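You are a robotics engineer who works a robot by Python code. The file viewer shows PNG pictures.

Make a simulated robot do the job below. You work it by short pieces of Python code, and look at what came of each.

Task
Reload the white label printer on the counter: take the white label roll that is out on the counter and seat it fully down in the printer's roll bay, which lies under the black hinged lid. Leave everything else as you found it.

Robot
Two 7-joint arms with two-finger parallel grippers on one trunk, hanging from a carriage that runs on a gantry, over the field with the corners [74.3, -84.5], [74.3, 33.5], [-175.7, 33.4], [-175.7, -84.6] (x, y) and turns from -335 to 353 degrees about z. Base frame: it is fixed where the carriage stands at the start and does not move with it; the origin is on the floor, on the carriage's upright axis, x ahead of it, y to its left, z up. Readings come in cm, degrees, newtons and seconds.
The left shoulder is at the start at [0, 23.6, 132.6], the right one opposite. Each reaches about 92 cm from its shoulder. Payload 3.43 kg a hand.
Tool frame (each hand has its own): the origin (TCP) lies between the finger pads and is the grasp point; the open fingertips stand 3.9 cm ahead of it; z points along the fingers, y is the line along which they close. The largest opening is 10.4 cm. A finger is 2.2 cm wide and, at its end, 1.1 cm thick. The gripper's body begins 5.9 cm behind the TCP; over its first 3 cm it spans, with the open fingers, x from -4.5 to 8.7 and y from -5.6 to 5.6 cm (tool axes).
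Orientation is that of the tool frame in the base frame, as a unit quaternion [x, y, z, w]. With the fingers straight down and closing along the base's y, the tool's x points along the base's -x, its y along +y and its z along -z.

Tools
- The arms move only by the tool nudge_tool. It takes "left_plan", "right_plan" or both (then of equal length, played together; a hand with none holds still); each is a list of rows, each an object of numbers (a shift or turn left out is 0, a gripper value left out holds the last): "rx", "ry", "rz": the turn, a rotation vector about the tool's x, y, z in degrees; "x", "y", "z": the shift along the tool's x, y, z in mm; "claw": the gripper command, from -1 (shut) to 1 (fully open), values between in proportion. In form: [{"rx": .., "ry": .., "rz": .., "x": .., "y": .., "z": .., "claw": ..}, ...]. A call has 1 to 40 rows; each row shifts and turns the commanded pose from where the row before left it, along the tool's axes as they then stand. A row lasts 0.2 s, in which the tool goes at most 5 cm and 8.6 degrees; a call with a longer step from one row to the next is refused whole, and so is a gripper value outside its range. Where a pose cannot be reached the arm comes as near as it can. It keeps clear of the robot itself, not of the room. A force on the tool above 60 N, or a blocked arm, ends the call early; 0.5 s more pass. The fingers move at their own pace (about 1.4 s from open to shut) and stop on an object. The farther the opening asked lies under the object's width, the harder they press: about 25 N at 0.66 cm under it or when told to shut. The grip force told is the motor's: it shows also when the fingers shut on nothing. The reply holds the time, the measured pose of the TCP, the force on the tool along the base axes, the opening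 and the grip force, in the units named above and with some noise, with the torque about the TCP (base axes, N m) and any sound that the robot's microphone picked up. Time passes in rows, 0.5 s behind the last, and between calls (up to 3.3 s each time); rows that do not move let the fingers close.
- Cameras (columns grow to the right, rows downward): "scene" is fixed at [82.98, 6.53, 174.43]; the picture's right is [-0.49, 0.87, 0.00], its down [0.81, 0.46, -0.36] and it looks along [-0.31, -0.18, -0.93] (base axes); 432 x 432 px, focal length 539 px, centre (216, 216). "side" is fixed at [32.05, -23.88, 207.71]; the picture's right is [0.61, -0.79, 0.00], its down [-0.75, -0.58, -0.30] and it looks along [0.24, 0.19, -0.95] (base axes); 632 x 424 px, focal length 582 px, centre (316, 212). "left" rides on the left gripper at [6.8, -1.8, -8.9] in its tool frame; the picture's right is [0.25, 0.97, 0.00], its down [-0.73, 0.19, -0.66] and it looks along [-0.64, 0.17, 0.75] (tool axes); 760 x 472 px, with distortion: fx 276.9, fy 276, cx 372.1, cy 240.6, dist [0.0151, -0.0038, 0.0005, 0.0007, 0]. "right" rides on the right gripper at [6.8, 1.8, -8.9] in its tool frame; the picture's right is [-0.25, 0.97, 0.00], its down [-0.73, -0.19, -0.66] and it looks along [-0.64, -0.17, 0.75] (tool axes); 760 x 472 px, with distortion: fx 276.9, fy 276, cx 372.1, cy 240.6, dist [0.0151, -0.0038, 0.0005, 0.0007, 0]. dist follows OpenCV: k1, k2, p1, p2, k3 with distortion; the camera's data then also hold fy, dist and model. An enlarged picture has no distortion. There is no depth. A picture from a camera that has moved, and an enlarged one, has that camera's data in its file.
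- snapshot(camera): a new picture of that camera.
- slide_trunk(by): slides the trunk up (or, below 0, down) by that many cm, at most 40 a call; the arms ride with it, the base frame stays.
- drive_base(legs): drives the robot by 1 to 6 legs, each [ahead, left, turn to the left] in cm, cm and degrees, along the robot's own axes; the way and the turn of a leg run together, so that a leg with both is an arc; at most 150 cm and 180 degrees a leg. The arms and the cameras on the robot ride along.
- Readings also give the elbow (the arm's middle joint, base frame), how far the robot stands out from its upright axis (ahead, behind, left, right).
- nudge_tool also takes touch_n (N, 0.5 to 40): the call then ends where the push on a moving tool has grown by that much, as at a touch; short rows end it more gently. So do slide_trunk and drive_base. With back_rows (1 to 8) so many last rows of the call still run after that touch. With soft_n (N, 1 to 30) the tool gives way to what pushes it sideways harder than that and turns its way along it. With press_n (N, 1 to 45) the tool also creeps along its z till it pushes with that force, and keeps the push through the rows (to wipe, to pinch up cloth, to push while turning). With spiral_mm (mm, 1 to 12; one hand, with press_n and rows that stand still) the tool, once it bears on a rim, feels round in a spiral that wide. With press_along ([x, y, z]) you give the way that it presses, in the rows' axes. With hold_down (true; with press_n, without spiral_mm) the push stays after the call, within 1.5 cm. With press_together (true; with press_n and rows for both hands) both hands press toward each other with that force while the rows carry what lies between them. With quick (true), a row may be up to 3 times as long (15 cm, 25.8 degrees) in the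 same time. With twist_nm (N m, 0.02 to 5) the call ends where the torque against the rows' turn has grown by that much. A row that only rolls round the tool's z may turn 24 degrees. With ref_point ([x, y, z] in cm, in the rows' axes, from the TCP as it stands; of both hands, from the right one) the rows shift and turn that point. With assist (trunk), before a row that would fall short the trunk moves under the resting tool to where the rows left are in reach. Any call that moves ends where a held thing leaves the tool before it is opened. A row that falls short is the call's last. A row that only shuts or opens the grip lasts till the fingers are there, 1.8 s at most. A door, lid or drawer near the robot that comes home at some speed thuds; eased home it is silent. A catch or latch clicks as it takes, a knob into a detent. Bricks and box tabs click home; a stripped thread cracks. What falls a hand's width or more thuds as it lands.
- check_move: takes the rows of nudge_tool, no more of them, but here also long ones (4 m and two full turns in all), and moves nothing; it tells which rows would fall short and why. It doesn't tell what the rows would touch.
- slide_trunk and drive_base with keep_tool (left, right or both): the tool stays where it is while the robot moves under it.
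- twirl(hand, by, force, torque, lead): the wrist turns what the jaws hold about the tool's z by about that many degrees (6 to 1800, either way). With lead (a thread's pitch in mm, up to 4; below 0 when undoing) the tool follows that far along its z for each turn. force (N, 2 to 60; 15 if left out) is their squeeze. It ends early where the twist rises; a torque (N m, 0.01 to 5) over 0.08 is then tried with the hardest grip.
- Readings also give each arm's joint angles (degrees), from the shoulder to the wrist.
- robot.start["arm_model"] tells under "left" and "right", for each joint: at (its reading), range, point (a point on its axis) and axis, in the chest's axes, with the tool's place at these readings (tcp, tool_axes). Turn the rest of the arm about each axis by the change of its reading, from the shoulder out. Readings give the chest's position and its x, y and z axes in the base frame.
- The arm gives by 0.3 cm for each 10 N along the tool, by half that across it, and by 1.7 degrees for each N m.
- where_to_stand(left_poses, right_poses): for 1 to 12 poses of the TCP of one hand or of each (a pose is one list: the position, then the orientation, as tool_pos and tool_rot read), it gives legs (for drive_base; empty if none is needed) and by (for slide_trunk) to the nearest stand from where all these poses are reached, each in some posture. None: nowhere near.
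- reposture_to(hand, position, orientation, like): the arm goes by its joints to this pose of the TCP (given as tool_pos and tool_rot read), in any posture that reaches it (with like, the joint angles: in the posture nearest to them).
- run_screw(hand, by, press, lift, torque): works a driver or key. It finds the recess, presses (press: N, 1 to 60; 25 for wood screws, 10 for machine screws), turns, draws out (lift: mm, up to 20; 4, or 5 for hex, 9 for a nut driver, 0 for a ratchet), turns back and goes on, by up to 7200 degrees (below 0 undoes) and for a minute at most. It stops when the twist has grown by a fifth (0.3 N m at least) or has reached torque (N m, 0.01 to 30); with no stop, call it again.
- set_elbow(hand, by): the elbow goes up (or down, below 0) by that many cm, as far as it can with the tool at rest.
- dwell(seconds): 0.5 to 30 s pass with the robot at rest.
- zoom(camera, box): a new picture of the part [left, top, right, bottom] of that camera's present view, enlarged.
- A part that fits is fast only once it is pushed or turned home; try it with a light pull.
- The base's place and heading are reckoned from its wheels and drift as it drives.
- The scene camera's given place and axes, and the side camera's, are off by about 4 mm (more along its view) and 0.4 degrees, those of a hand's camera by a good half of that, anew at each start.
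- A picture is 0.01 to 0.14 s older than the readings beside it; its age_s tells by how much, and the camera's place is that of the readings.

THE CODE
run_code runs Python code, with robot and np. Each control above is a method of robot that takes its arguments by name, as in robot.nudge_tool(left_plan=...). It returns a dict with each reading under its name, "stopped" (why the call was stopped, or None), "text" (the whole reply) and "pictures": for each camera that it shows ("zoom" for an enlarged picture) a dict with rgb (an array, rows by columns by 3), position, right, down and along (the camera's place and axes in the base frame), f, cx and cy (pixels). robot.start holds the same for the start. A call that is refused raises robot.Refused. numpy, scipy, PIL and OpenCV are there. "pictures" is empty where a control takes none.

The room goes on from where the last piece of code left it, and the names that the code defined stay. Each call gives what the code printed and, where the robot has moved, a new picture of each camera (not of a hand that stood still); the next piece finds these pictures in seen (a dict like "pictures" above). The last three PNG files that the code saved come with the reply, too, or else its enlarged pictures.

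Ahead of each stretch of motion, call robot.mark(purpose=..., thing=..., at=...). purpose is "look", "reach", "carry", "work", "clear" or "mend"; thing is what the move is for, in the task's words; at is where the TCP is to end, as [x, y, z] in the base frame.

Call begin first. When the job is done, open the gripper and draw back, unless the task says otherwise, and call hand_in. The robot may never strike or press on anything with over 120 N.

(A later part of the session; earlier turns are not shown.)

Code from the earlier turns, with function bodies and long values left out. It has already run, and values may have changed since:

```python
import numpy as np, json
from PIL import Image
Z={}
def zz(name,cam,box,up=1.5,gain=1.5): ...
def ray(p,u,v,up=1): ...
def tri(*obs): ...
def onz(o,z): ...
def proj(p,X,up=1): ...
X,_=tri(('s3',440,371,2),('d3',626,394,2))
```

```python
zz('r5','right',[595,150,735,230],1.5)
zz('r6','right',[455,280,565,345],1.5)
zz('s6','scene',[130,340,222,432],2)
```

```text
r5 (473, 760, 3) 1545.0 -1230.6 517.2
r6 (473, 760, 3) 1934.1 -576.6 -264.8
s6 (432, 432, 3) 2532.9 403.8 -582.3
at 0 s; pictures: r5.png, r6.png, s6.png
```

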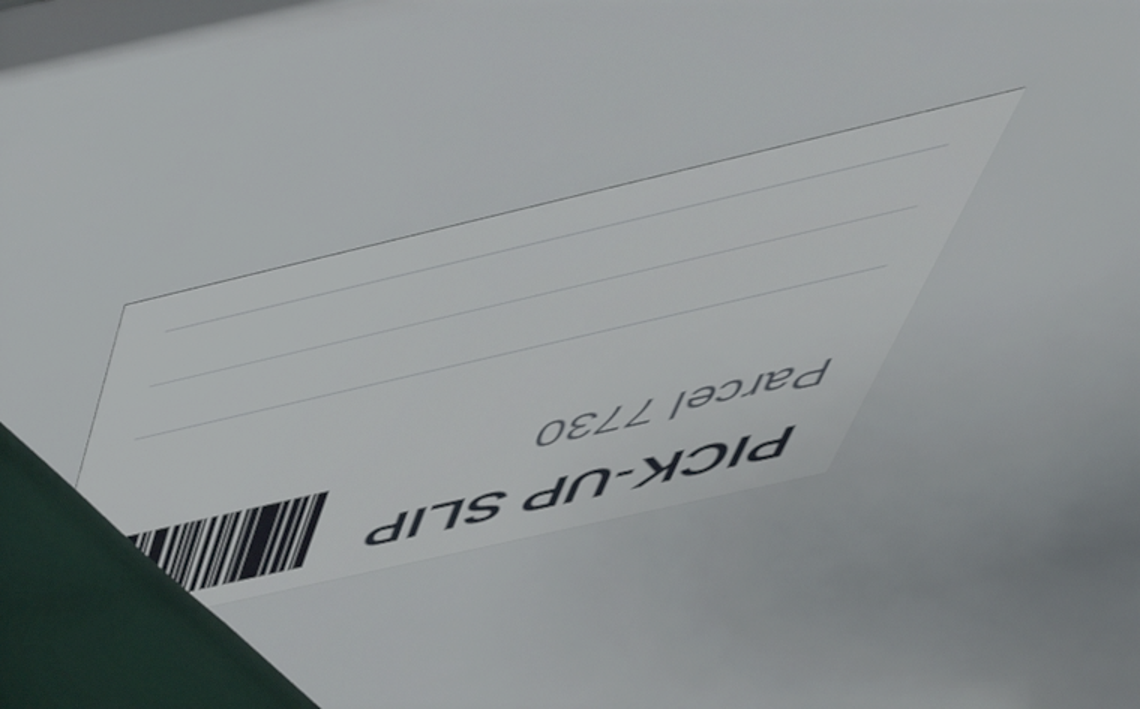

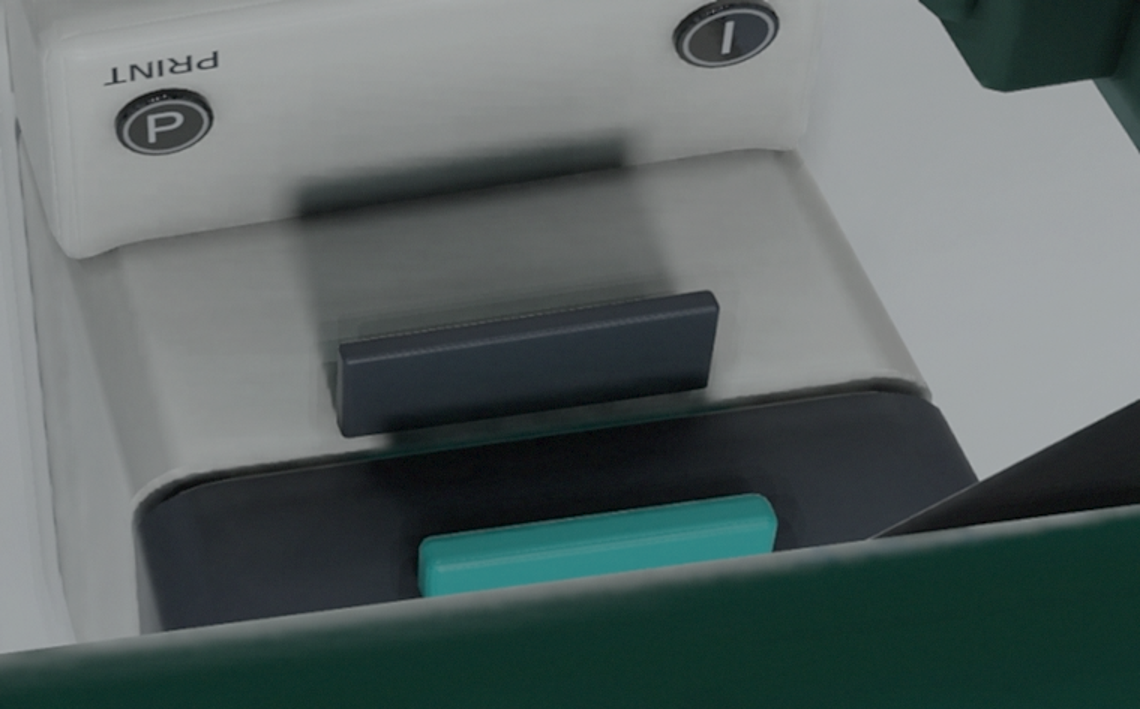

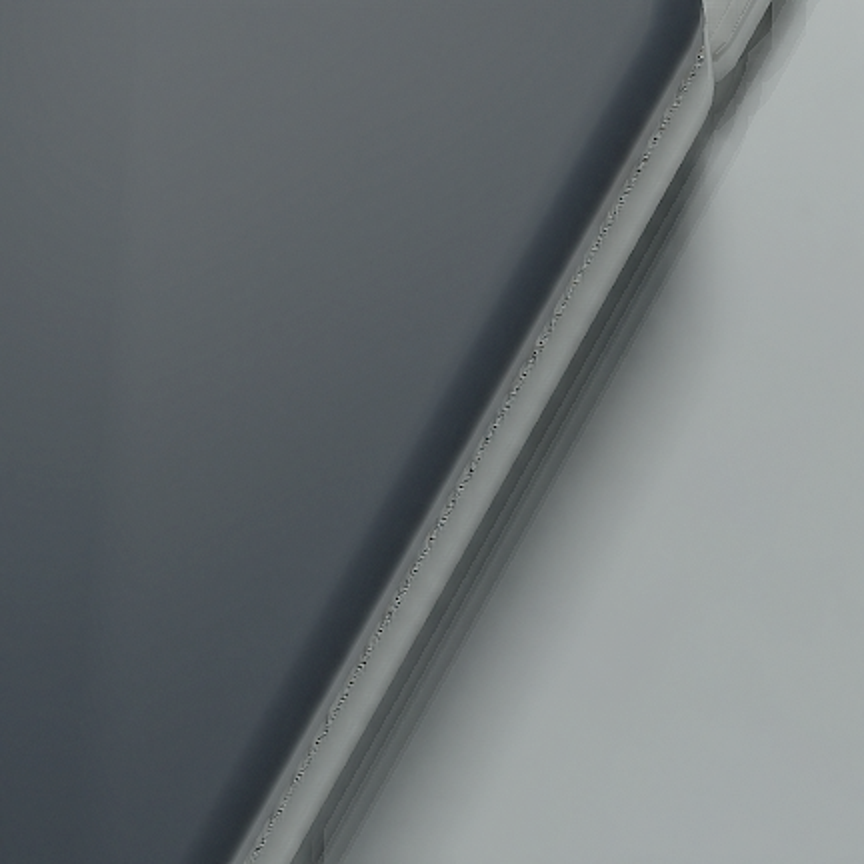

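```python
from scipy.spatial.transform import Rotation as Rot
from scipy.optimize import least_squares
OBS={
'P':[('s2',231,231,2),('d2',690,649,2),('l2',393,209,1.5),('r6',165,124,1.5)],
'I':[('s2',662,476,2),('d2',330,389,2),('l2',739,289,1.5),('r6',726,36,1.5)],
'lipa':[('s2',256,284,2),('d2',677,490,2),('l2',375,326,1.5),('r6',343,360,1.5)],
'lipb':[('s2',539,441,2),('d2',444,325,2),('l2',611,377,1.5),('r6',717,307,1.5)],
'roll':[('s3',440,371,2),('d3',626,394,2)],
'c1':[('s5',204,78,2),('d5',768,735,2),('l5',213,79,1.5),('r5',125,304,1.5)],
'c2':[('s5',781,350,2),('d5',235,378,2),('l5',927,245,1.5),('r5',1026,87,1.5)],
'c3':[('s5',647,697,2),('d5',471,76,2),('l5',835,665,1.5),('r5',828,471,1.5)],
'c4':[('s5',56,408,2),('d5',1001,425,2),('l5',203,536,1.5)],
'b1':[('s5',298,402,2),('d5',749,395,2),('l5',435,460,1.5),('r5',329,491,1.5)],
'b2':[('s5',265,482,2),('d5',802,324,2),('l5',426,555,1.5),('r5',302,567,1.5)],
}
cams='sdlr'; names=list(OBS)
X0=np.array([tri(*OBS[n])[0] for n in names])
def corr(p,c):
    q=dict(p); R=Rot.from_rotvec(np.radians(c[3:])).as_matrix()
    q['position']=np.array(p['position'])+c[:3]
    for k in ('right','down','along'): q[k]=R@np.array(p[k])
    return q
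def res(v):
    C=v[:24].reshape(4,6); X=v[24:].reshape(-1,3); r=[]
    for n,x in zip(names,X):
        for o in OBS[n]:
            p=corr(Z[o[0]],C[cams.index(o[0][0])]); c,d=ray(p,*o[1:]); e=(x-c)-d*((x-c)@d); r+=list(e/0.025)
    for i in range(4):
        s=1 if i<2 else 0.55
        r+=list(C[i,:3]/(0.3*s))+list(C[i,3:]/(0.28*s))
    return np.array(r)
s=least_squares(res,np.r_[np.zeros(24),X0.ravel()])
C=s.x[:24].reshape(4,6); print(C.round(2), s.cost)
for n,x,x0 in zip(names,s.x[24:].reshape(-1,3),X0): print(n,x.round(2),x0)
CC=dict(zip(cams,C))
Zraw=dict(Z)
for k in list(Z): Z[k]=corr(Zraw[k],CC[k[0]])
print('tab -y',tri(('s2',226,303,2),('d2',709,392,2),('l2',320,418,1.5),('r6',424,562,1.5)))
print('tab +y',tri(('s2',485,445,2),('d2',499,240,2),('l2',544,459,1.5),('r6',773,517,1.5)))
```

```text
[[ 0.15  0.03  0.07 -0.15  0.09  0.21]
 [-0.02  0.08 -0.05 -0.02 -0.05  0.04]
 [-0.17 -0.05  0.27 -0.06 -0.05 -0.1 ]
 [ 0.13  0.02 -0.27 -0.01  0.12 -0.04]] 13.569036403673111
P [ 69.35 -11.58  84.28] [ 69.38 -11.43  84.31]
I [69.35 -2.79 84.28] [69.36 -2.63 84.35]
lipa [70.54 -9.93 88.36] [70.55 -9.79 88.41]
lipb [70.5  -4.41 88.36] [70.51 -4.26 88.43]
roll [54.6  -6.07 85.76] [54.53 -5.92 85.33]
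c1 [55.67  8.75 80.18] [55.72  8.91 80.23]
c2 [54.97 21.37 80.19] [55.01 21.5  80.29]
c3 [62.53 21.82 80.16] [62.55 21.93 80.3 ]
c4 [63.23  9.16 80.2 ] [63.26  9.31 79.98]
b1 [60.73 13.34 80.21] [60.76 13.48 80.31]
b2 [62.49 13.45 80.2 ] [62.51 13.58 80.31]
tab -y (array([71.5 , -9.63, 91.37]), [0.03, 0.02, 0.04, 0.04])
tab +y (array([71.46, -4.71, 91.34]), [0.08, 0.07, 0.09, 0.03])
at 0 s; pictures: none, as the robot has not moved
```

```python
def onp(o,ax,val):
    c,d=ray(Z[o[0]] if isinstance(o[0],str) else o[0],*o[1:]); return (c+d*(val-c[ax])/d[ax]).round(2)
print('tab root',onz(('d2',537,196,2),91.4),onz(('d2',746,346,2),91.4),onz(('l2',333,463,1.5),91.4))
print('lip root',onz(('r6',343,436,1.5),88.36),onz(('r6',708,387,1.5),88.36),onz(('d2',743,408,2),88.36),onz(('l2',396,403,1.5),88.36))
for x in (72.6,72.8,73.0):
  print(x,'seam',onp(('r6',300,464,1.5),0,x),onp(('r6',800,391,1.5),0,x),onp(('d2',460,198,2),0,x),onp(('d2',800,441,2),0,x),onp(('l2',350,400,1.5),0,x))
print('tab bottom',onp(('r6',432,538,1.5),0,71.45),onp(('r6',755,494,1.5),0,71.45),onp(('r6',600,541,1.5),0,71.45))
print('lip bottom',onp(('r6',343,345,1.5),0,70.5))
for z in (91.5,92,92.5,93):
    print(z,'rear d',onz(('d4',670,272,2),z),'rear s',onz(('s4',290,717,2),z),'-y s',onz(('s4',400,290,2),z),'+y d',onz(('d4',200,440,2),z),'front s',onz(('s2',120,326,2),z),onz(('s2',540,567,2),z))
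for z in (88,88.5,89,89.5,90): print(z,'hinge',onz(('s4',320,745,2),z),onz(('s4',316,754,2),z))
print('l4 rear seam',onp(('l4',566,430,1.5),2,88.9),onp(('l4',548,300,1.5),2,88.9))
print('l2 lid corner',onp(('l2',182,465,1.5),1,-13.2))
print('wall', onz(('d4',1090,342,2),80.2))
print('side seam -y', onp(('d2',1100,262,2),2,88.9), onp(('d2',1000,385,2),2,88.9), '+y',onp(('s6',500,380,2),2,88.9))
```

```text
tab root [72.66 -4.77 91.4 ] [72.64 -9.64 91.4 ] [72.81 -9.73 91.4 ]
lip root [72.71 -9.92 88.36] [72.75 -4.35 88.36] [72.65 -9.96 88.36] [ 72.74 -10.04  88.36]
72.6 seam [ 72.6  -10.72  88.81] [72.6  -3.15 88.73] [72.6  -3.21 88.87] [ 72.6  -11.26  88.87] [ 72.6  -10.81  88.86]
72.8 seam [ 72.8  -10.69  88.69] [72.8  -3.08 88.62] [72.8  -3.11 88.28] [ 72.8  -11.2   88.29] [ 72.8  -11.03  88.58]
73.0 seam [ 73.   -10.65  88.58] [73.   -3.01 88.5 ] [73.   -3.01 87.7 ] [ 73.   -11.14  87.7 ] [ 73.   -11.26  88.29]
tab bottom [71.45 -9.43 91.  ] [71.45 -4.81 90.98] [71.45 -7.16 91.4 ]
lip bottom [70.5  -9.87 88.12]
91.5 rear d [91.75 -7.07 91.5 ] rear s [ 91.67 -11.17  91.5 ] -y s [ 85.59 -13.29  91.5 ] +y d [81.57 -0.91 91.5 ] front s [ 72.68 -10.87  91.5 ] [72.66 -3.01 91.5 ]
92 rear d [91.5  -7.14 92.  ] rear s [ 91.62 -11.07  92.  ] -y s [ 85.57 -13.17  92.  ] +y d [81.35 -1.01 92.  ] front s [ 72.74 -10.77  92.  ] [72.73 -2.95 92.  ]
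92.5 rear d [91.24 -7.21 92.5 ] rear s [ 91.57 -10.96  92.5 ] -y s [ 85.56 -13.05  92.5 ] +y d [81.14 -1.11 92.5 ] front s [ 72.8  -10.66  92.5 ] [72.79 -2.89 92.5 ]
93 rear d [90.98 -7.28 93.  ] rear s [ 91.52 -10.85  93.  ] -y s [ 85.54 -12.93  93.  ] +y d [80.93 -1.21 93.  ] front s [ 72.87 -10.56  93.  ] [72.85 -2.83 93.  ]
88 hinge [ 92.14 -11.26  88.  ] [ 92.28 -11.24  88.  ]
88.5 hinge [ 92.09 -11.16  88.5 ] [ 92.23 -11.14  88.5 ]
89 hinge [ 92.03 -11.06  89.  ] [ 92.18 -11.04  89.  ]
89.5 hinge [ 91.98 -10.95  89.5 ] [ 92.12 -10.93  89.5 ]
90 hinge [ 91.93 -10.85  90.  ] [ 92.07 -10.83  90.  ]
l4 rear seam [90.43 -0.89 88.9 ] [85.34 -0.86 88.9 ]
l2 lid corner [ 73.63 -13.2   91.65]
wall [102.51 -15.03  80.2 ]
side seam -y [ 79.06 -13.7   88.9 ] [ 75.84 -13.62  88.9 ] +y [80.02 -1.1  88.9 ]
at 0 s; pictures: none, as the robot has not moved
```

```python
def zz(name,cam,box,up=1.5,gain=1.5):
    p=robot.zoom(camera=cam,box=box)['pictures']['zoom']; Zraw[name]=p
    Z[name]=corr(p,CC[name[0]]) if name[0] in 'sd' or robot_still else p
    im=np.clip(255*(p['rgb']/255.)**(1/gain),0,255).astype(np.uint8)
    im=Image.fromarray(im)
    if up!=1: im=im.resize((int(im.width*up),int(im.height*up)),Image.BICUBIC)
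    im.save(name+'.png'); print(name,p['rgb'].shape,p['f'],p['cx'],p['cy'])
robot_still=True
zz('d7','side',[215,220,335,310],2)
zz('r7','right',[440,35,620,150],1.5)
zz('d8','side',[120,20,300,200],2)
```

```text
d7 (424, 632, 3) 2744.1 509.2 -37.7
r7 (473, 760, 3) 1138.7 -262.1 842.4
d8 (424, 632, 3) 1372.0 565.7 452.3
at 0 s; pictures: d7.png, r7.png, d8.png
```

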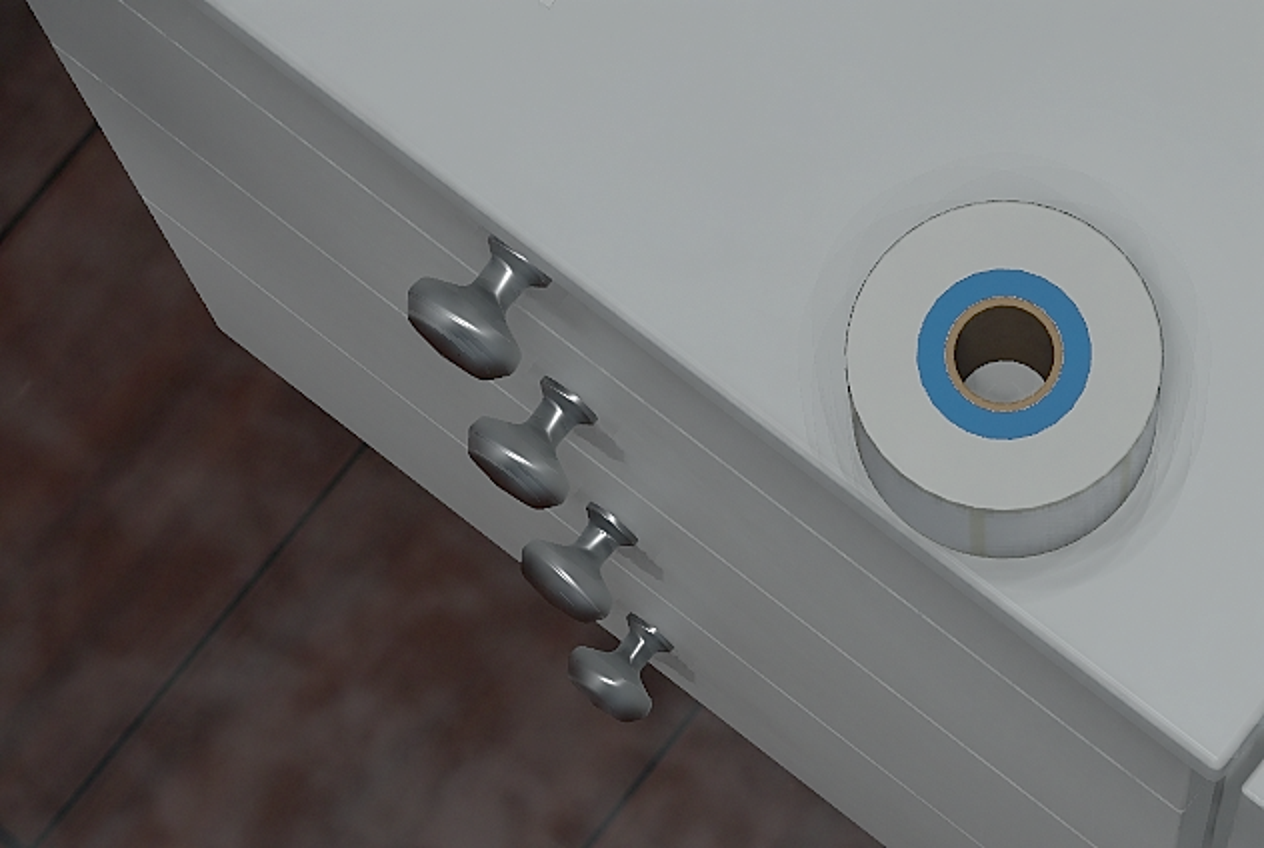

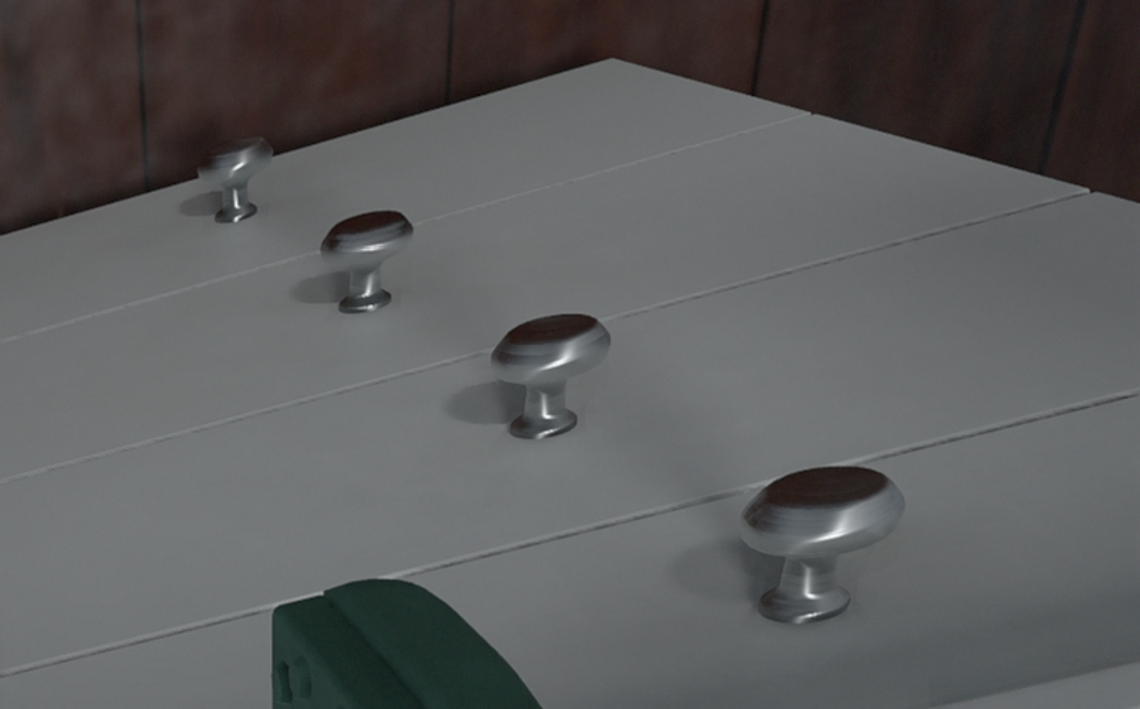

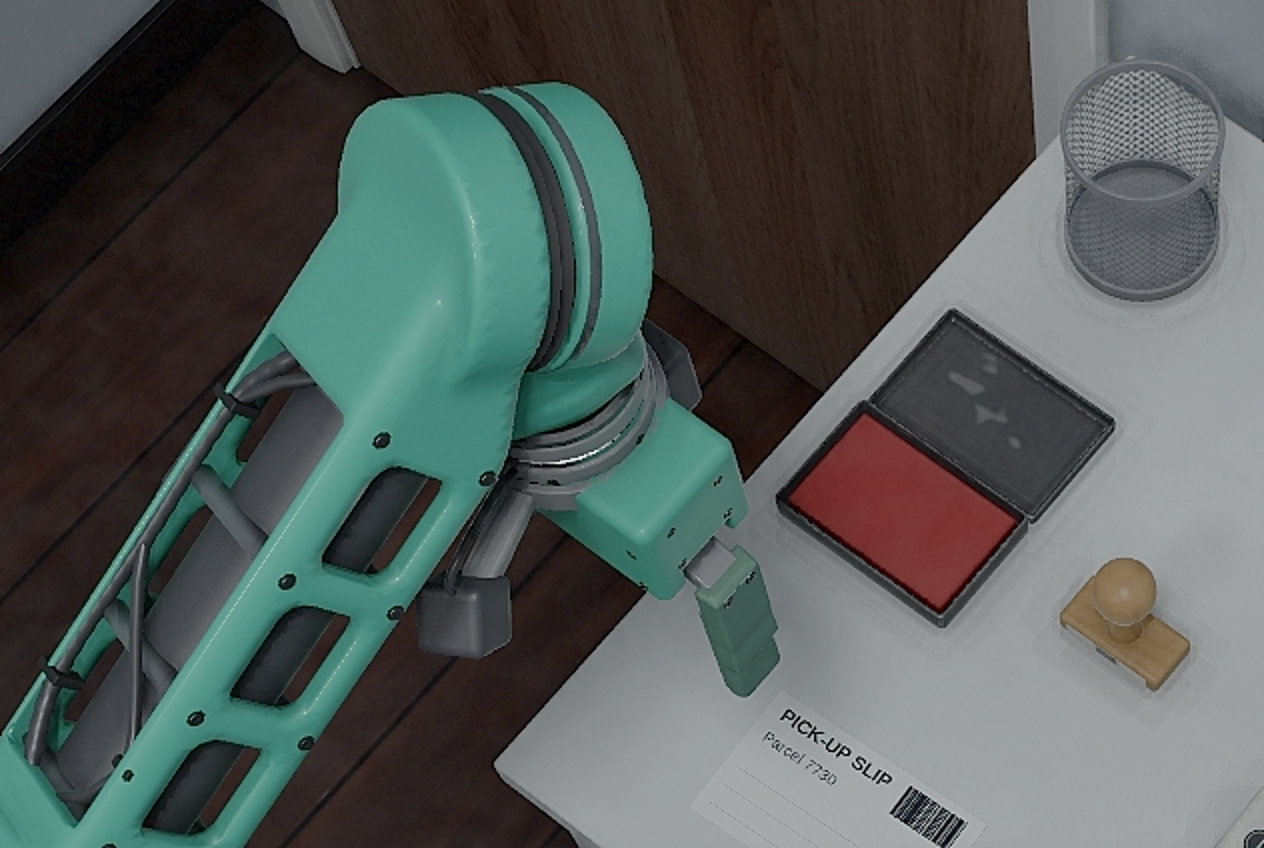

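```python
print('knob',tri(('d7',462,328,2),('r7',822,510,1.5)),'edge',onz(('d7',600,300,2),80.2),onz(('d7',1222,765,2),80.2))
AM=robot.start['arm_model']
def fk(h,q,full=False):
    m=AM[h]; R=np.eye(3); t=np.zeros(3); pts=[]
    for i in range(7):
        a=np.array(m['axis'][i]);a=a/np.linalg.norm(a); p=np.array(m['point'][i])
        pts.append(R@p+t)
        Ri=Rot.from_rotvec(a*np.radians(q[i]-m['at'][i])).as_matrix()
        t=t+R@(p-Ri@p); R=R@Ri
    P=R@np.array(m['tcp'])+t; Rt=R@np.array(m['tool_axes']).T
    return (P,Rt,np.array(pts)) if full else (P,Rt)
def ik(h,P,R,q0,chest,w=0.02):
    rg=np.array(AM[h]['range']); q0=np.clip(np.array(q0,float),rg[:,0]+1e-3,rg[:,1]-1e-3)
    def f(q):
        p,r=fk(h,q); return np.r_[p+chest-P,Rot.from_matrix(r@R.T).as_rotvec()*30,w*0.1*(q-q0)]
    s=least_squares(f,q0,bounds=(rg[:,0],rg[:,1]),xtol=1e-5,ftol=1e-6,max_nfev=60)
    return s.x,np.linalg.norm(s.fun[:6])
H=np.array([91.75,88.9]); YC=-7.17
def lidpt(u,v,al,H_=None):
    h=H if H_ is None else H_
    a=72.65+u-h[0]; b=91.17+v-h[1]; c,s=np.cos(np.radians(al)),np.sin(np.radians(al))
    return np.array([h[0]+a*c+b*s,YC,h[1]-a*s+b*c])
def Rlid(th,sg):
    t=np.radians(th); z=np.array([np.cos(t),0,-np.sin(t)]); x=np.array([0,sg,0.]); return np.c_[x,np.cross(z,x),z]
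def interp_path(P0,R0,P1,R1,n):
    rv=Rot.from_matrix(R0.T@R1).as_rotvec()
    return [(P0+(P1-P0)*k/n,R0@Rot.from_rotvec(rv*k/n).as_matrix()) for k in range(1,n+1)]
for h in ('right','left'):
  for sg in (1,-1):
    for bx,bz in ((25,0),(30,-5)):
        chest=np.array([bx,0,132.58+bz]); q=np.array(AM[h]['at']); P0,R0=fk(h,q);P0=P0+chest
        R=Rlid(15,sg); P=lidpt(-.3,0,0)-R[:,2]*3.9
        e=0
        for p,r in interp_path(P0,R0,P,R,8): q,ee=ik(h,p,r,q,chest); e=max(e,ee)
        print(h,sg,bx,bz,'approach',round(e,2),q.round(0))
        for al,th in ((20,25),(40,40),(60,60),(80,75),(100,82)):
            R=Rlid(th,sg); P=lidpt(-.3,0,al)-R[:,2]*3.9; q,e=ik(h,P,R,q,chest); print('   ',al,round(e,2),q.round(0))
```

```text
knob (array([49.5 ,  7.72, 69.85]), [0.03, 0.03]) edge [50.75  3.17 80.2 ] [ 50.98 -15.27  80.2 ]
right 1 25 0 approach 36.93 [ 17.  -3. -13. 144. 164. 131. 172.]
    20 29.28 [-14.  18. -13. 145.  97. 164. 172.]
    40 22.92 [-15.  27. -13. 135.  95. 164. 172.]
    60 18.82 [-13.  40. -13. 114.  94. 164. 172.]
    80 18.15 [-11.  56. -13.  87.  97. 164. 172.]
    100 19.55 [ -9.  66. -13.  69.  99. 164. 172.]
right 1 30 -5 approach 34.79 [ 24. -16.   2. 147. 164. 138. 172.]
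    20 26.38 [-20.  12.  -3. 147.  90. 164. 172.]
    40 20.45 [-19.  24. -13. 144.  88. 164. 172.]
    60 17.65 [-16.  36. -13. 124.  89. 164. 172.]
    80 17.57 [-13.  53. -13.  96.  93. 164. 172.]
    100 17.74 [-11.  67. -13.  72.  97. 164. 172.]
right -1 25 0 approach 0.0 [-36. -45.  40.  90.  98.  42. 157.]
    20 0.0 [-32. -49.  54.  93. 124.  54. 122.]
    40 0.0 [-26. -38.  69.  82. 136.  80.  93.]
    60 0.0 [-20.  -7.  73.  53. 135. 111.  71.]
    80 0.0 [-16.  33.  54.  26. 134. 122.  63.]
    100 0.12 [-13.  89. -12.  18. 144. 107.  69.]
right -1 30 -5 approach 0.0 [-43. -56.  42. 103.  97.  52. 151.]
    20 0.0 [-38. -58.  57. 106. 120.  63. 120.]
    40 0.0 [-30. -48.  75.  93. 131.  89.  90.]
    60 0.0 [-22. -17.  85.  57. 128. 121.  66.]
    80 0.0 [-17.  22.  70.  28. 126. 134.  55.]
    100 0.0 [-14.  56.  38.  16. 132. 128.  58.]
left 1 25 0 approach 0.0 [-53. -26.  42.  71.  89.  63. 156.]
    20 0.0 [-49. -28.  53.  75. 108.  70. 130.]
    40 0.0 [-42. -17.  62.  67. 122.  88. 105.]
    60 0.0 [-34.  13.  60.  43. 129. 110.  84.]
    80 0.0 [-28.  54.  33.  20. 136. 114.  79.]
    100 3.89 [-24.  90. -13.  19. 145. 101.  83.]
left 1 30 -5 approach 0.0 [-60. -36.  48.  81.  89.  73. 148.]
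    20 0.0 [-55. -36.  59.  84. 104.  81. 125.]
    40 0.0 [-47. -24.  70.  74. 116.  98. 100.]
    60 0.0 [-37.   5.  71.  47. 121. 121.  78.]
    80 0.0 [-30.  41.  51.  24. 126. 129.  71.]
    100 0.34 [-26.  94. -13.  19. 140. 113.  78.]
left -1 25 0 approach 39.77 [-36.  22. -13. 140.  82. 164. 172.]
    20 33.56 [-35.  26. -13. 137.  81. 164. 172.]
    40 28.0 [-32.  34. -13. 126.  82. 164. 172.]
    60 24.61 [-27.  46. -13. 106.  87. 164. 172.]
    80 24.21 [-22.  61. -13.  81.  92. 164. 172.]
    100 25.79 [-19.  69. -13.  67.  96. 164. 172.]
left -1 30 -5 approach 36.6 [-44.  21. -13. 147.  72. 164. 172.]
    20 30.54 [-43.  26. -13. 144.  71. 164. 172.]
    40 25.51 [-38.  33. -13. 134.  74. 164. 172.]
    60 23.18 [-31.  44. -13. 114.  80. 164. 172.]
    80 23.13 [-25.  59. -13.  88.  87. 164. 172.]
    100 23.78 [-21.  70. -13.  69.  93. 164. 172.]
at 0 s; pictures: none, as the robot has not moved
```

```python
ROLL=np.array([54.6,-6.07,83.0])
def Rgr(yaw,up,pitch=0):
    y=np.radians(yaw); z=np.array([np.cos(y),np.sin(y),0]); x=np.array([0,0,float(up)]); R=np.c_[x,np.cross(z,x),z]
    return Rot.from_rotvec(np.array([-np.sin(y),np.cos(y),0])*np.radians(pitch)).as_matrix()@R
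def runpath(h,q,chest,ways,n=6):
    P0,R0=fk(h,q);P0=P0+chest; out=[]
    for P,R in ways:
        e=0
        for p,r in interp_path(P0,R0,P,R,n): q,ee=ik(h,p,r,q,chest); e=max(e,ee)
        out.append((round(e,2),q.round(0))); P0,R0=P,R
    return out
for bx,by,bz in ((30,0,-5),(28,5,-8)):
  chest=np.array([bx,by,132.58+bz])
  for h,q0,yaws in (('right',[-17,22,70,28,126,134,55],(0,20,40)),('left',AM['left']['at'],(0,-20,-40))):
    for yaw in yaws:
        R=Rgr(yaw,-1); P=ROLL-R[:,2]*2.5
        sg=-1 if h=='right' else 1
        o=runpath(h,np.array(q0,float),chest,[(P-R[:,2]*7+[0,0,3],R),(P,R),(P+[0,0,10],R),(np.array([82,YC,100]),Rlid(90,sg)),(np.array([82,YC,88]),Rlid(90,sg))])
        print(bx,by,bz,h,yaw); print('   ',o[0],o[1]);print('   ',o[3],o[4])
def quat(R): return Rot.from_matrix(R).as_quat().round(4).tolist()
poses=[list((lidpt(-.3,0,al)-Rlid(th,-1)[:,2]*3.9).round(2))+quat(Rlid(th,-1)) for al,th in ((0,15),(40,40),(80,75),(100,82))]
print(robot.where_to_stand(right_poses=poses)['text'])
R=Rgr(20,-1)
print(robot.where_to_stand(right_poses=poses+[list((ROLL-R[:,2]*9).round(2))+quat(R)])['text'])
```

```text
30 0 -5 right 0
    (np.float64(23.91), array([-18., -61., -13., 146., 164.,   2., 172.])) (np.float64(23.5), array([-19., -49., -13., 140., 164.,   8., 172.]))
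    (np.float64(9.22), array([-18.,  12.,  51.,  55., 109., 161.,  36.])) (np.float64(0.0), array([-18.,  13.,  30.,  63., 130., 135.,  57.]))
30 0 -5 right 20
    (np.float64(18.81), array([-26., -61., -13., 146., 164.,   1., 172.])) (np.float64(18.5), array([-28., -48., -13., 139., 164.,   7., 172.]))
    (np.float64(4.48), array([-18.,  13.,  47.,  58., 106., 164.,  33.])) (np.float64(0.0), array([-18.,  15.,  25.,  67., 129., 137.,  56.]))
30 0 -5 right 40
    (np.float64(16.96), array([-35., -61., -13., 145., 164.,  -0., 172.])) (np.float64(16.7), array([-37., -48., -13., 138., 164.,   5., 172.]))
    (np.float64(9.26), array([-18.,  13.,  47.,  58., 106., 164.,  33.])) (np.float64(0.0), array([-18.,  15.,  25.,  67., 129., 137.,  56.]))
30 0 -5 left 0
    (np.float64(14.41), array([-107.,   -5.,  -13.,  116.,   17.,  164.,  172.])) (np.float64(18.85), array([-102.,   -4.,  -13.,  113.,   19.,  164.,  172.]))
    (np.float64(13.39), array([-31.,  44.,   0.,  73., 107., 163.,  47.])) (np.float64(0.0), array([-31.,  42.,  -9.,  70., 133., 130.,  73.]))
30 0 -5 left -20
    (np.float64(21.06), array([-42., -46., -13., 143., 164.,  14., 172.])) (np.float64(20.73), array([-41., -35., -13., 134., 164.,  15., 172.]))
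    (np.float64(7.6), array([-31.,  39.,  13.,  65., 110., 159.,  51.])) (np.float64(0.0), array([-31.,  38.,   1.,  65., 133., 130.,  74.]))
30 0 -5 left -40
    (np.float64(15.61), array([-48., -47., -13., 142., 164.,  11., 172.])) (np.float64(15.39), array([-48., -35., -13., 132., 164.,  13., 172.]))
    (np.float64(3.55), array([-31.,  55., -21.,  84., 106., 164.,  46.])) (np.float64(0.0), array([-31.,  49., -22.,  76., 133., 130.,  73.]))
28 5 -8 right 0
    (np.float64(20.71), array([-12., -66.,  -7., 147., 164.,   2., 172.])) (np.float64(20.31), array([-14., -51., -13., 144., 164.,  10., 172.]))
    (np.float64(5.65), array([-12.,  13.,  57.,  47., 106., 164.,  28.])) (np.float64(0.0), array([-12.,  14.,  34.,  61., 126., 140.,  48.]))
28 5 -8 right 20
    (np.float64(17.09), array([-21., -66.,  -8., 147., 164.,   1., 172.])) (np.float64(16.76), array([-23., -51., -13., 143., 164.,   8., 172.]))
    (np.float64(6.27), array([-12.,  13.,  57.,  47., 106., 164.,  28.])) (np.float64(0.0), array([-12.,  14.,  34.,  61., 126., 140.,  48.]))
28 5 -8 right 40
    (np.float64(17.5), array([-30., -66.,  -9., 147., 164.,   0., 172.])) (np.float64(17.17), array([-32., -52., -13., 142., 164.,   6., 172.]))
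    (np.float64(11.12), array([-12.,  13.,  57.,  47., 106., 164.,  28.])) (np.float64(0.0), array([-12.,  14.,  34.,  61., 126., 140.,  48.]))
28 5 -8 left 0
    (np.float64(14.04), array([-105.,    2.,  -13.,  111.,   16.,  164.,  172.])) (np.float64(18.81), array([-98.,   4., -13., 108.,  19., 164., 172.]))
    (np.float64(11.59), array([-34.,  62., -12.,  65., 116., 153.,  60.])) (np.float64(0.0), array([-34.,  57., -16.,  60., 136., 126.,  79.]))
28 5 -8 left -20
    (np.float64(20.5), array([-46., -38., -13., 143., 164.,  21., 172.])) (np.float64(20.18), array([-45., -27., -13., 133., 164.,  20., 172.]))
    (np.float64(8.04), array([-34.,  58.,  -5.,  61., 116., 152.,  60.])) (np.float64(0.0), array([-34.,  55., -11.,  57., 136., 126.,  79.]))
28 5 -8 left -40
    (np.float64(13.97), array([-51., -39., -13., 142., 164.,  18., 172.])) (np.float64(13.79), array([-50., -27., -13., 132., 164.,  19., 172.]))
    (np.float64(1.89), array([-34.,  61., -11.,  65., 116., 153.,  60.])) (np.float64(0.0), array([-34.,  57., -15.,  59., 136., 126.,  79.]))
legs: [[37.5, 15.0, 0.0]]
by: 0.0
legs: [[37.5, 7.5, 0.0]]
by: 0.0
at 0 s; pictures: scene, side
```

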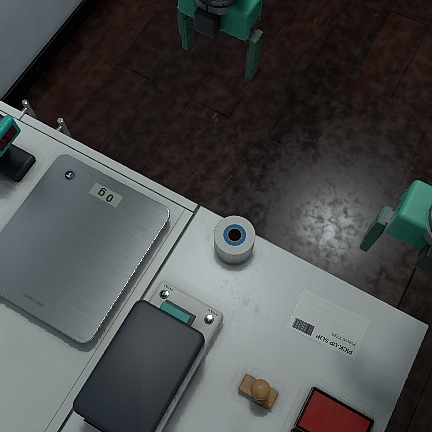

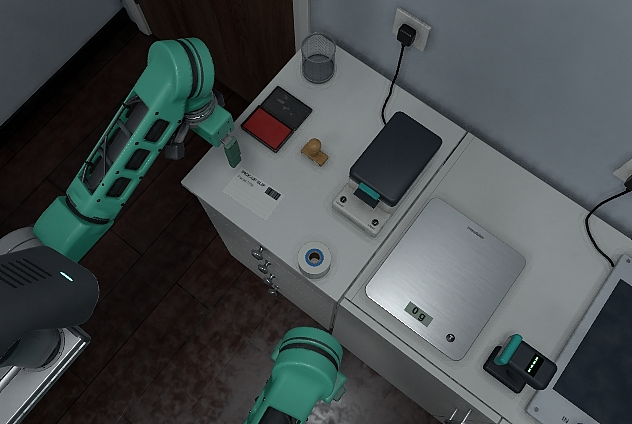

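```python
for bx,by,bz in ((30,0,-8),(30,8,-10),(30,8,-15)):
  chest=np.array([bx,by,132.58+bz])
  for h,q0,yaws in (('right',[-17,22,70,28,126,134,55],(0,25)),('left',AM['left']['at'],(0,-35))):
    for yaw in yaws:
        R=Rgr(yaw,1); P=ROLL-R[:,2]*2.5
        sg=-1 if h=='right' else 1
        o=runpath(h,np.array(q0,float),chest,[(np.array([66,YC,100.]),Rlid(45,sg)),(P-R[:,2]*7+[0,0,3],R),(P,R),(P+[0,0,10],R),(np.array([82,YC,98]),Rlid(90,sg)),(np.array([82,YC,88]),Rlid(90,sg))])
        print(bx,by,bz,h,yaw); print('   ',*o[1],*o[2]);print('   ',*o[4],*o[5])
  q=np.array([-43,-56,42,103,97,52,151.])
  for al,th in ((0,15),(20,25),(40,40),(60,60),(80,75),(100,82)):
        R=Rlid(th,-1); P=lidpt(-.3,0,al)-R[:,2]*3.9; q,e=ik('right',P,R,q,chest); print('  lid ',al,round(e,2),q.round(0))
```

```text
30 0 -8 right 0
    0.92 [-107.  -64.   45.   91.   45.  136.   57.] 0.0 [-88. -61.  40.  89.  55. 107.  77.]
    0.0 [-18.  10.  57.  49. 111. 159.  38.] 0.0 [-18.  10.  40.  58. 127. 139.  54.]
30 0 -8 right 25
    1.98 [-107.  -66.    6.  122.   56.   99.   87.] 0.83 [-69. -58.   6. 116.  50.  58. 110.]
    0.0 [-18.  12.  53.  53. 107. 163.  34.] 0.0 [-18.  13.  33.  64. 125. 142.  52.]
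30 0 -8 left 0
    0.0 [-102.  -51.   66.   60.   48.  127.   61.] 0.0 [-89. -48.  61.  58.  55. 108.  75.]
    0.0 [-31.  26.  53.  31. 125. 141.  66.] 0.0 [-31.  24.  41.  36. 136. 125.  77.]
30 0 -8 left -35
    0.0 [-94. -66.  28. 107.  58.  72.  94.] 0.0 [-73. -55.  27.  98.  54.  49. 108.]
    0.0 [-31.  27.  48.  36. 123. 144.  64.] 0.0 [-31.  25.  37.  40. 135. 127.  75.]
  lid  0 0.0 [-43. -58.  45. 106. 100.  54. 146.]
  lid  20 0.0 [-38. -59.  60. 108. 120.  66. 116.]
  lid  40 0.0 [-30. -48.  79.  92. 129.  93.  87.]
  lid  60 0.0 [-22. -14.  89.  54. 126. 125.  63.]
  lid  80 0.0 [-17.  26.  72.  25. 123. 138.  53.]
  lid  100 0.0 [-14.  60.  38.  14. 130. 131.  56.]
30 8 -10 right 0
    3.21 [-107.  -62.   17.  118.   44.  137.   57.] 2.12 [-86. -61.  13. 115.  56. 104.  80.]
    0.0 [ -9.   4.  68.  46. 106. 164.  25.] 0.0 [ -9.   5.  46.  60. 122. 145.  41.]
30 8 -10 right 25
    2.1 [-45. -66. -26. 142.  16.  52. 144.] 2.59 [-107.  -58.  -26.  137.   54.  101.   95.]
    1.4 [ -9.   4.  68.  46. 106. 164.  25.] 0.0 [ -9.   5.  46.  60. 122. 145.  41.]
30 8 -10 left 0
    0.0 [-100.  -37.   70.   44.   49.  123.   60.] 0.0 [-89. -34.  65.  42.  55. 108.  72.]
    0.0 [-37.  43.  39.  24. 130. 135.  76.] 0.0 [-37.  41.  29.  28. 139. 120.  86.]
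30 8 -10 left -35
    0.0 [-92. -66.  51.  90.  62.  69.  89.] 0.0 [-78. -54.  48.  80.  60.  53.  98.]
    0.0 [-37.  43.  41.  21. 130. 134.  77.] 0.0 [-37.  40.  31.  25. 139. 119.  86.]
  lid  0 0.0 [-25. -66.  42. 117. 117.  35. 138.]
  lid  20 0.0 [-22. -66.  56. 119. 139.  57. 102.]
  lid  40 0.0 [-16. -55.  82.  99. 140.  92.  76.]
  lid  60 0.0 [-12. -19.  95.  55. 129. 127.  54.]
  lid  80 0.0 [ -9.  23.  78.  23. 123. 141.  43.]
  lid  100 0.0 [ -8.  56.  45.  13. 128. 136.  46.]
30 8 -15 right 0
    3.21 [-107.  -63.   12.  130.   41.  138.   50.] 2.12 [-86. -63.   8. 127.  56. 104.  74.]
    0.0 [ -9.   5.  84.  29. 106. 164.  25.] 0.0 [ -9.   1.  65.  47. 119. 149.  38.]
30 8 -15 right 25
    4.82 [-42. -66. -26. 147.  15.  49. 145.] 2.59 [-107.  -65.  -24.  146.   55.  101.   92.]
    39.62 [ -9.   5.  94.  15. 117. 151.  37.] 0.0 [ -9.  -4.  83.  28. 129. 136.  48.]
30 8 -15 left 0
    0.0 [-100.  -43.   79.   47.   48.  124.   55.] 0.0 [-89. -41.  75.  45.  55. 108.  67.]
    0.0 [-37.  48.  41.  22. 124. 143.  71.] 0.0 [-37.  42.  32.  29. 133. 129.  80.]
30 8 -15 left -35
    0.0 [-92. -66.  45. 103.  67.  67.  80.] 0.0 [-78. -55.  44.  93.  69.  51.  88.]
    0.0 [-37.  48.  39.  24. 123. 144.  70.] 0.0 [-37.  42.  30.  31. 133. 130.  80.]
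  lid  0 0.0 [-25. -66.  42. 124. 124.  41. 126.]
  lid  20 0.0 [-22. -66.  61. 122. 138.  66.  95.]
  lid  40 0.0 [-16. -54.  90.  96. 137. 100.  71.]
  lid  60 0.0 [-12. -10.  95.  52. 123. 136.  47.]
  lid  80 0.0 [ -9.  32.  77.  19. 116. 149.  37.]
  lid  100 0.0 [ -8.  65.  40.  13. 124. 142.  42.]
at 0 s; pictures: none, as the robot has not moved
```

```python
chest=np.array([30,0,132.58]); q=np.array([-43,-56,42,103,97,52,151.])
for al,th in ((0,15),(20,25),(40,40),(60,60),(80,75),(100,82),(108,68)):
    R=Rlid(th,-1); P=lidpt(-.3,0,al)-R[:,2]*3.9; q,e=ik('right',P,R,q,chest); print('  lid ',al,round(e,2),q.round(0))
robot_still=False
robot.mark(purpose='reach',thing='black hinged lid',at=[65,-20,106])
last=robot.drive_base(legs=[[30,0,0]])
print(last['text'])
```

```text
lid  0 0.0 [-43. -51.  37.  97.  92.  50. 160.]
  lid  20 0.0 [-38. -56.  51. 102. 118.  57. 128.]
  lid  40 0.0 [-30. -48.  68.  93. 133.  82.  95.]
  lid  60 0.0 [-22. -20.  79.  62. 132. 114.  71.]
  lid  80 0.0 [-17.  17.  67.  33. 129. 129.  59.]
  lid  100 0.0 [-14.  50.  38.  19. 136. 123.  62.]
  lid  108 0.0 [-15.  36.  42.  33. 139. 109.  69.]
clock: 2.3
left_tool_pos: [85.21, 17.94, 114.18]
left_tool_rot: [0.002, 1.0, 0.0, 0.0]
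left_force: [-0.9, -0.2, 0.5]
left_wrist_torque: [0.01, -0.01, -0.01]
left_grip_width: 10.4
left_grasp_force: 0.0
left_joint angles: [-5.5, 16.2, 74.9, 26.9, 105.8, 163.9, 111.4]
left_elbow: [50.32, 21.49, 121.17]
right_tool_pos: [64.68, -20.34, 106.32]
right_tool_rot: [0.002, 1.0, 0.0, 0.001]
right_force: [0.3, 0.8, -0.8]
right_wrist_torque: [-0.03, 0.01, -0.01]
right_grip_width: 10.41
right_grasp_force: 0.1
right_joint angles: [-5.7, -54.9, 95.1, 77.9, 105.8, 163.9, 111.5]
right_elbow: [29.66, -23.79, 113.11]
trunk travel left (down, up): [-33.9, 30.1]
robot x, y, heading: [29.93, 0.06, -0.2]
stands out: [61.3, 21.0, 31.3, 31.3]
chest position: [29.74, -0.1, 132.67]
chest axes: [[1.0, -0.0036, 0.0002], [0.0036, 1.0, 0.0], [-0.0002, 0.0, 1.0]]
at 2 s; pictures: scene, right, left, side
```

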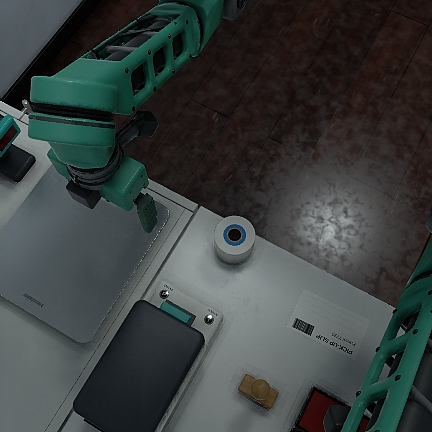

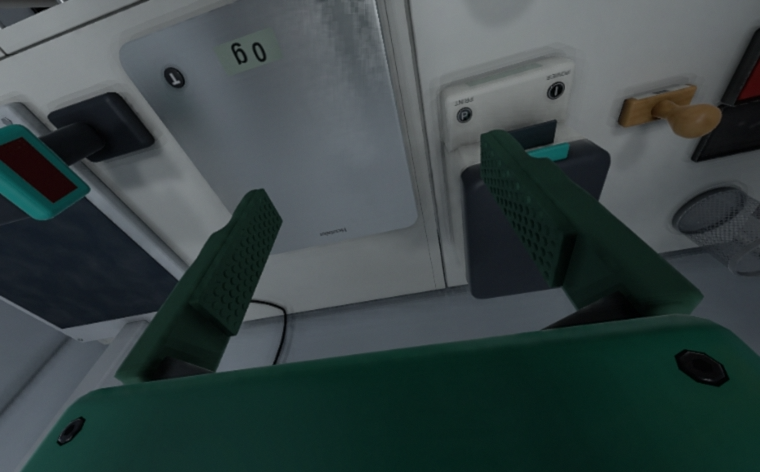

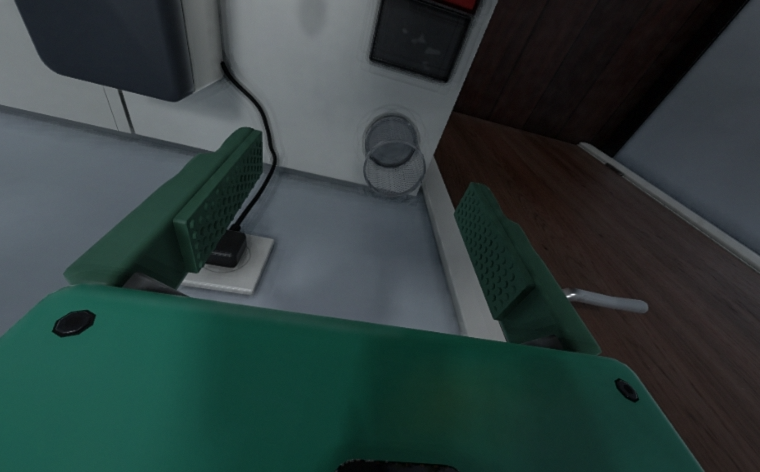

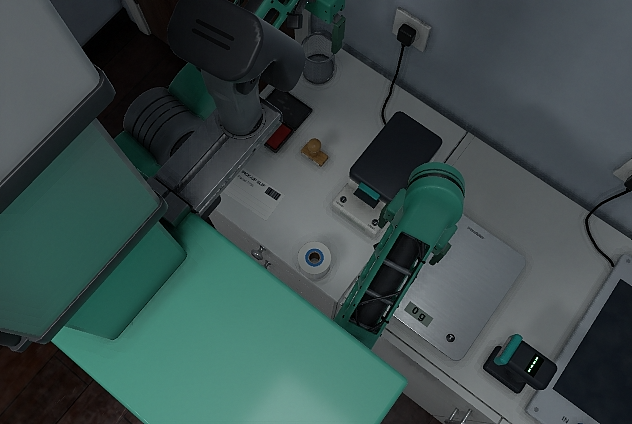

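```python
zz('r8','right',[430,40,630,190],1.5)
zz('l8','left',[150,0,300,130],1.5)
zz('l9','left',[170,200,310,310],1.5)
```

```text
r8 (473, 760, 3) 874.3 -113.1 631.4
l8 (473, 760, 3) 1012.3 913.8 875.3
l9 (473, 760, 3) 1187.6 943.8 174.5
at 2 s; pictures: r8.png, l8.png, l9.png
```

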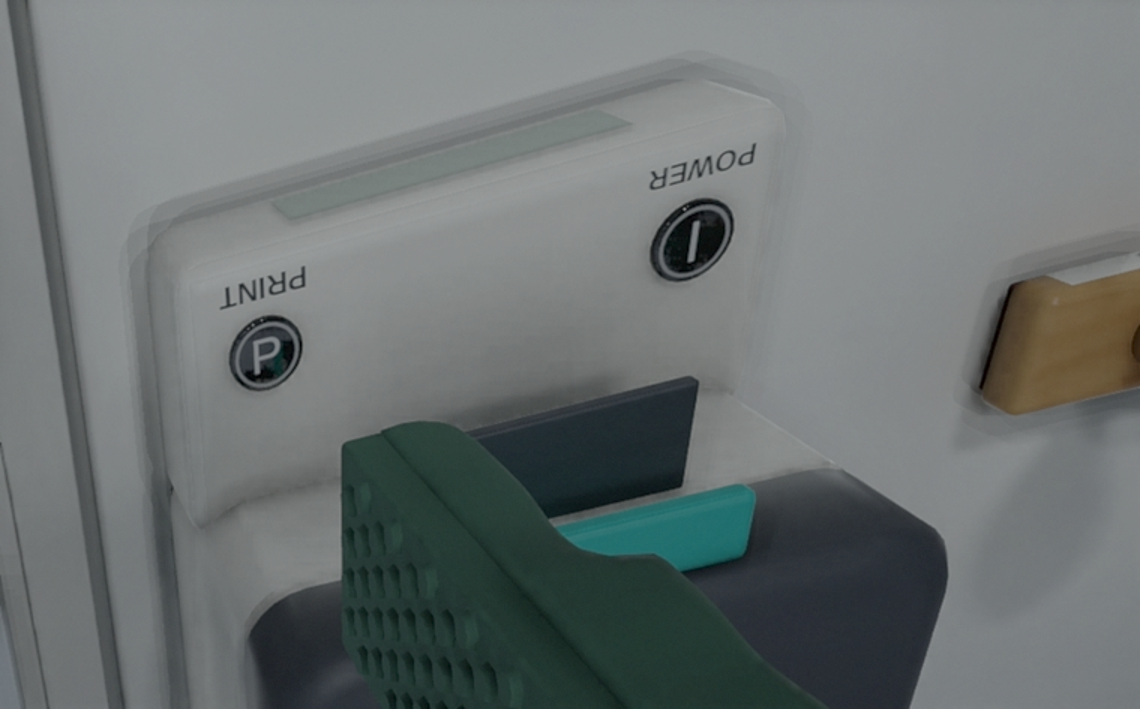

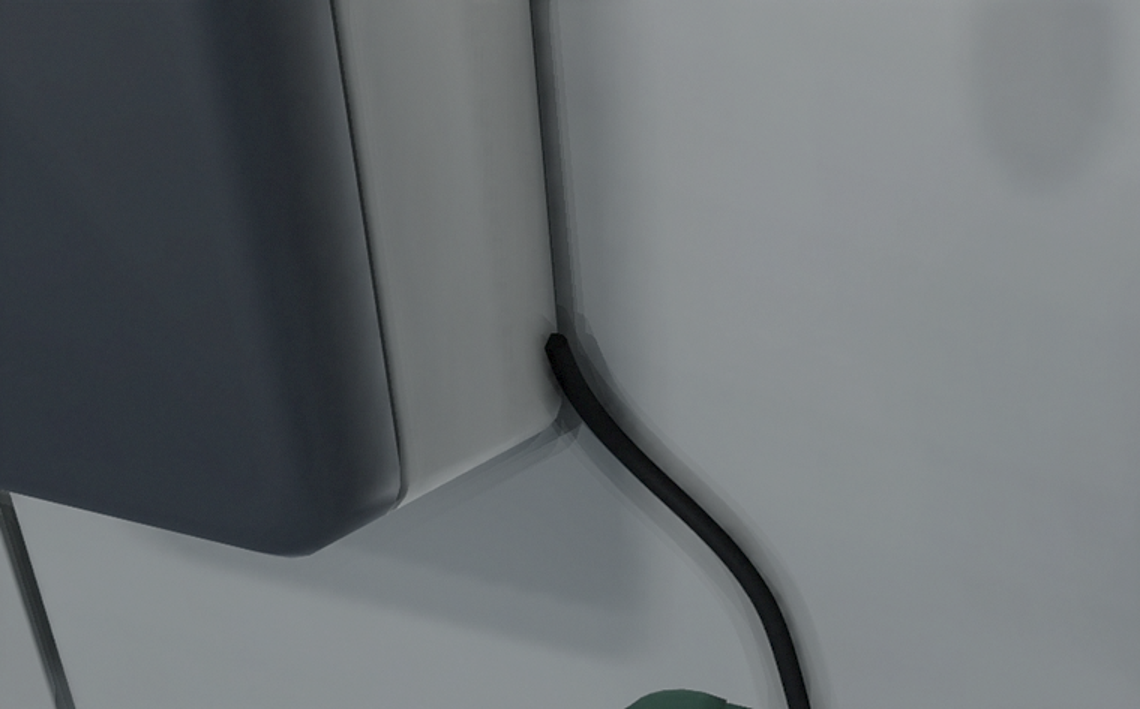

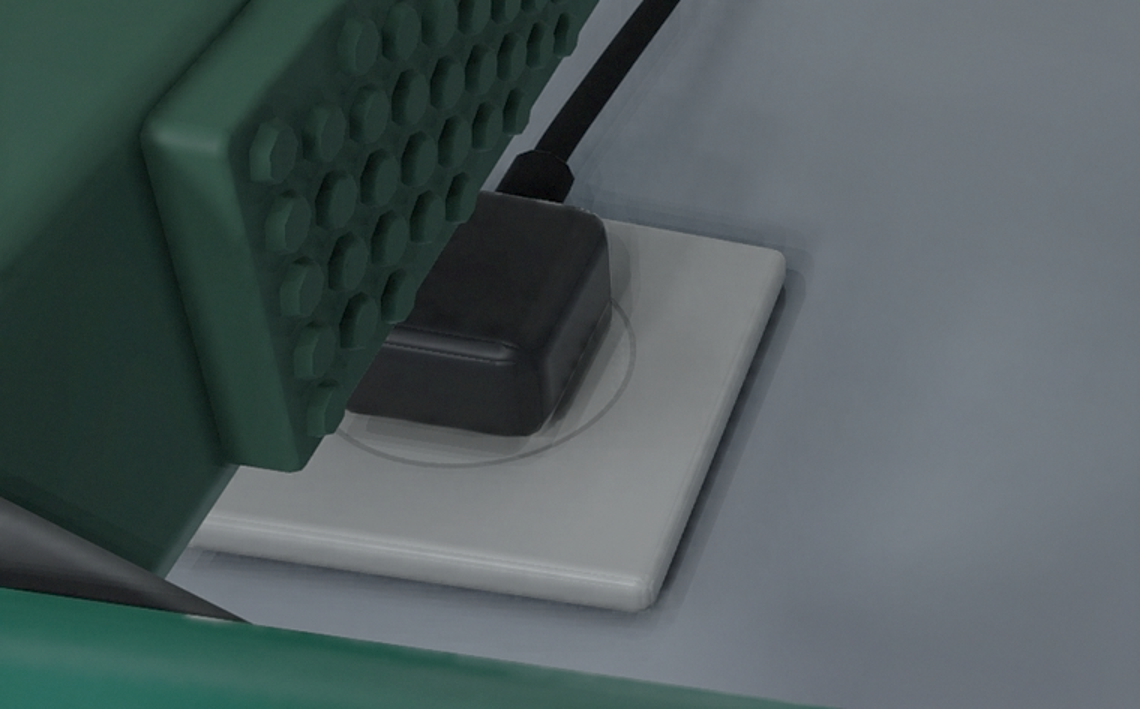

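```python
zz('d9','side',[370,0,460,70],2)
zz('s9','scene',[90,150,200,260],2)
```

```text
d9 (424, 632, 3) 3528.1 -283.7 1284.1
s9 (432, 432, 3) 2118.4 494.8 259.2
at 2 s; pictures: d9.png, s9.png
```

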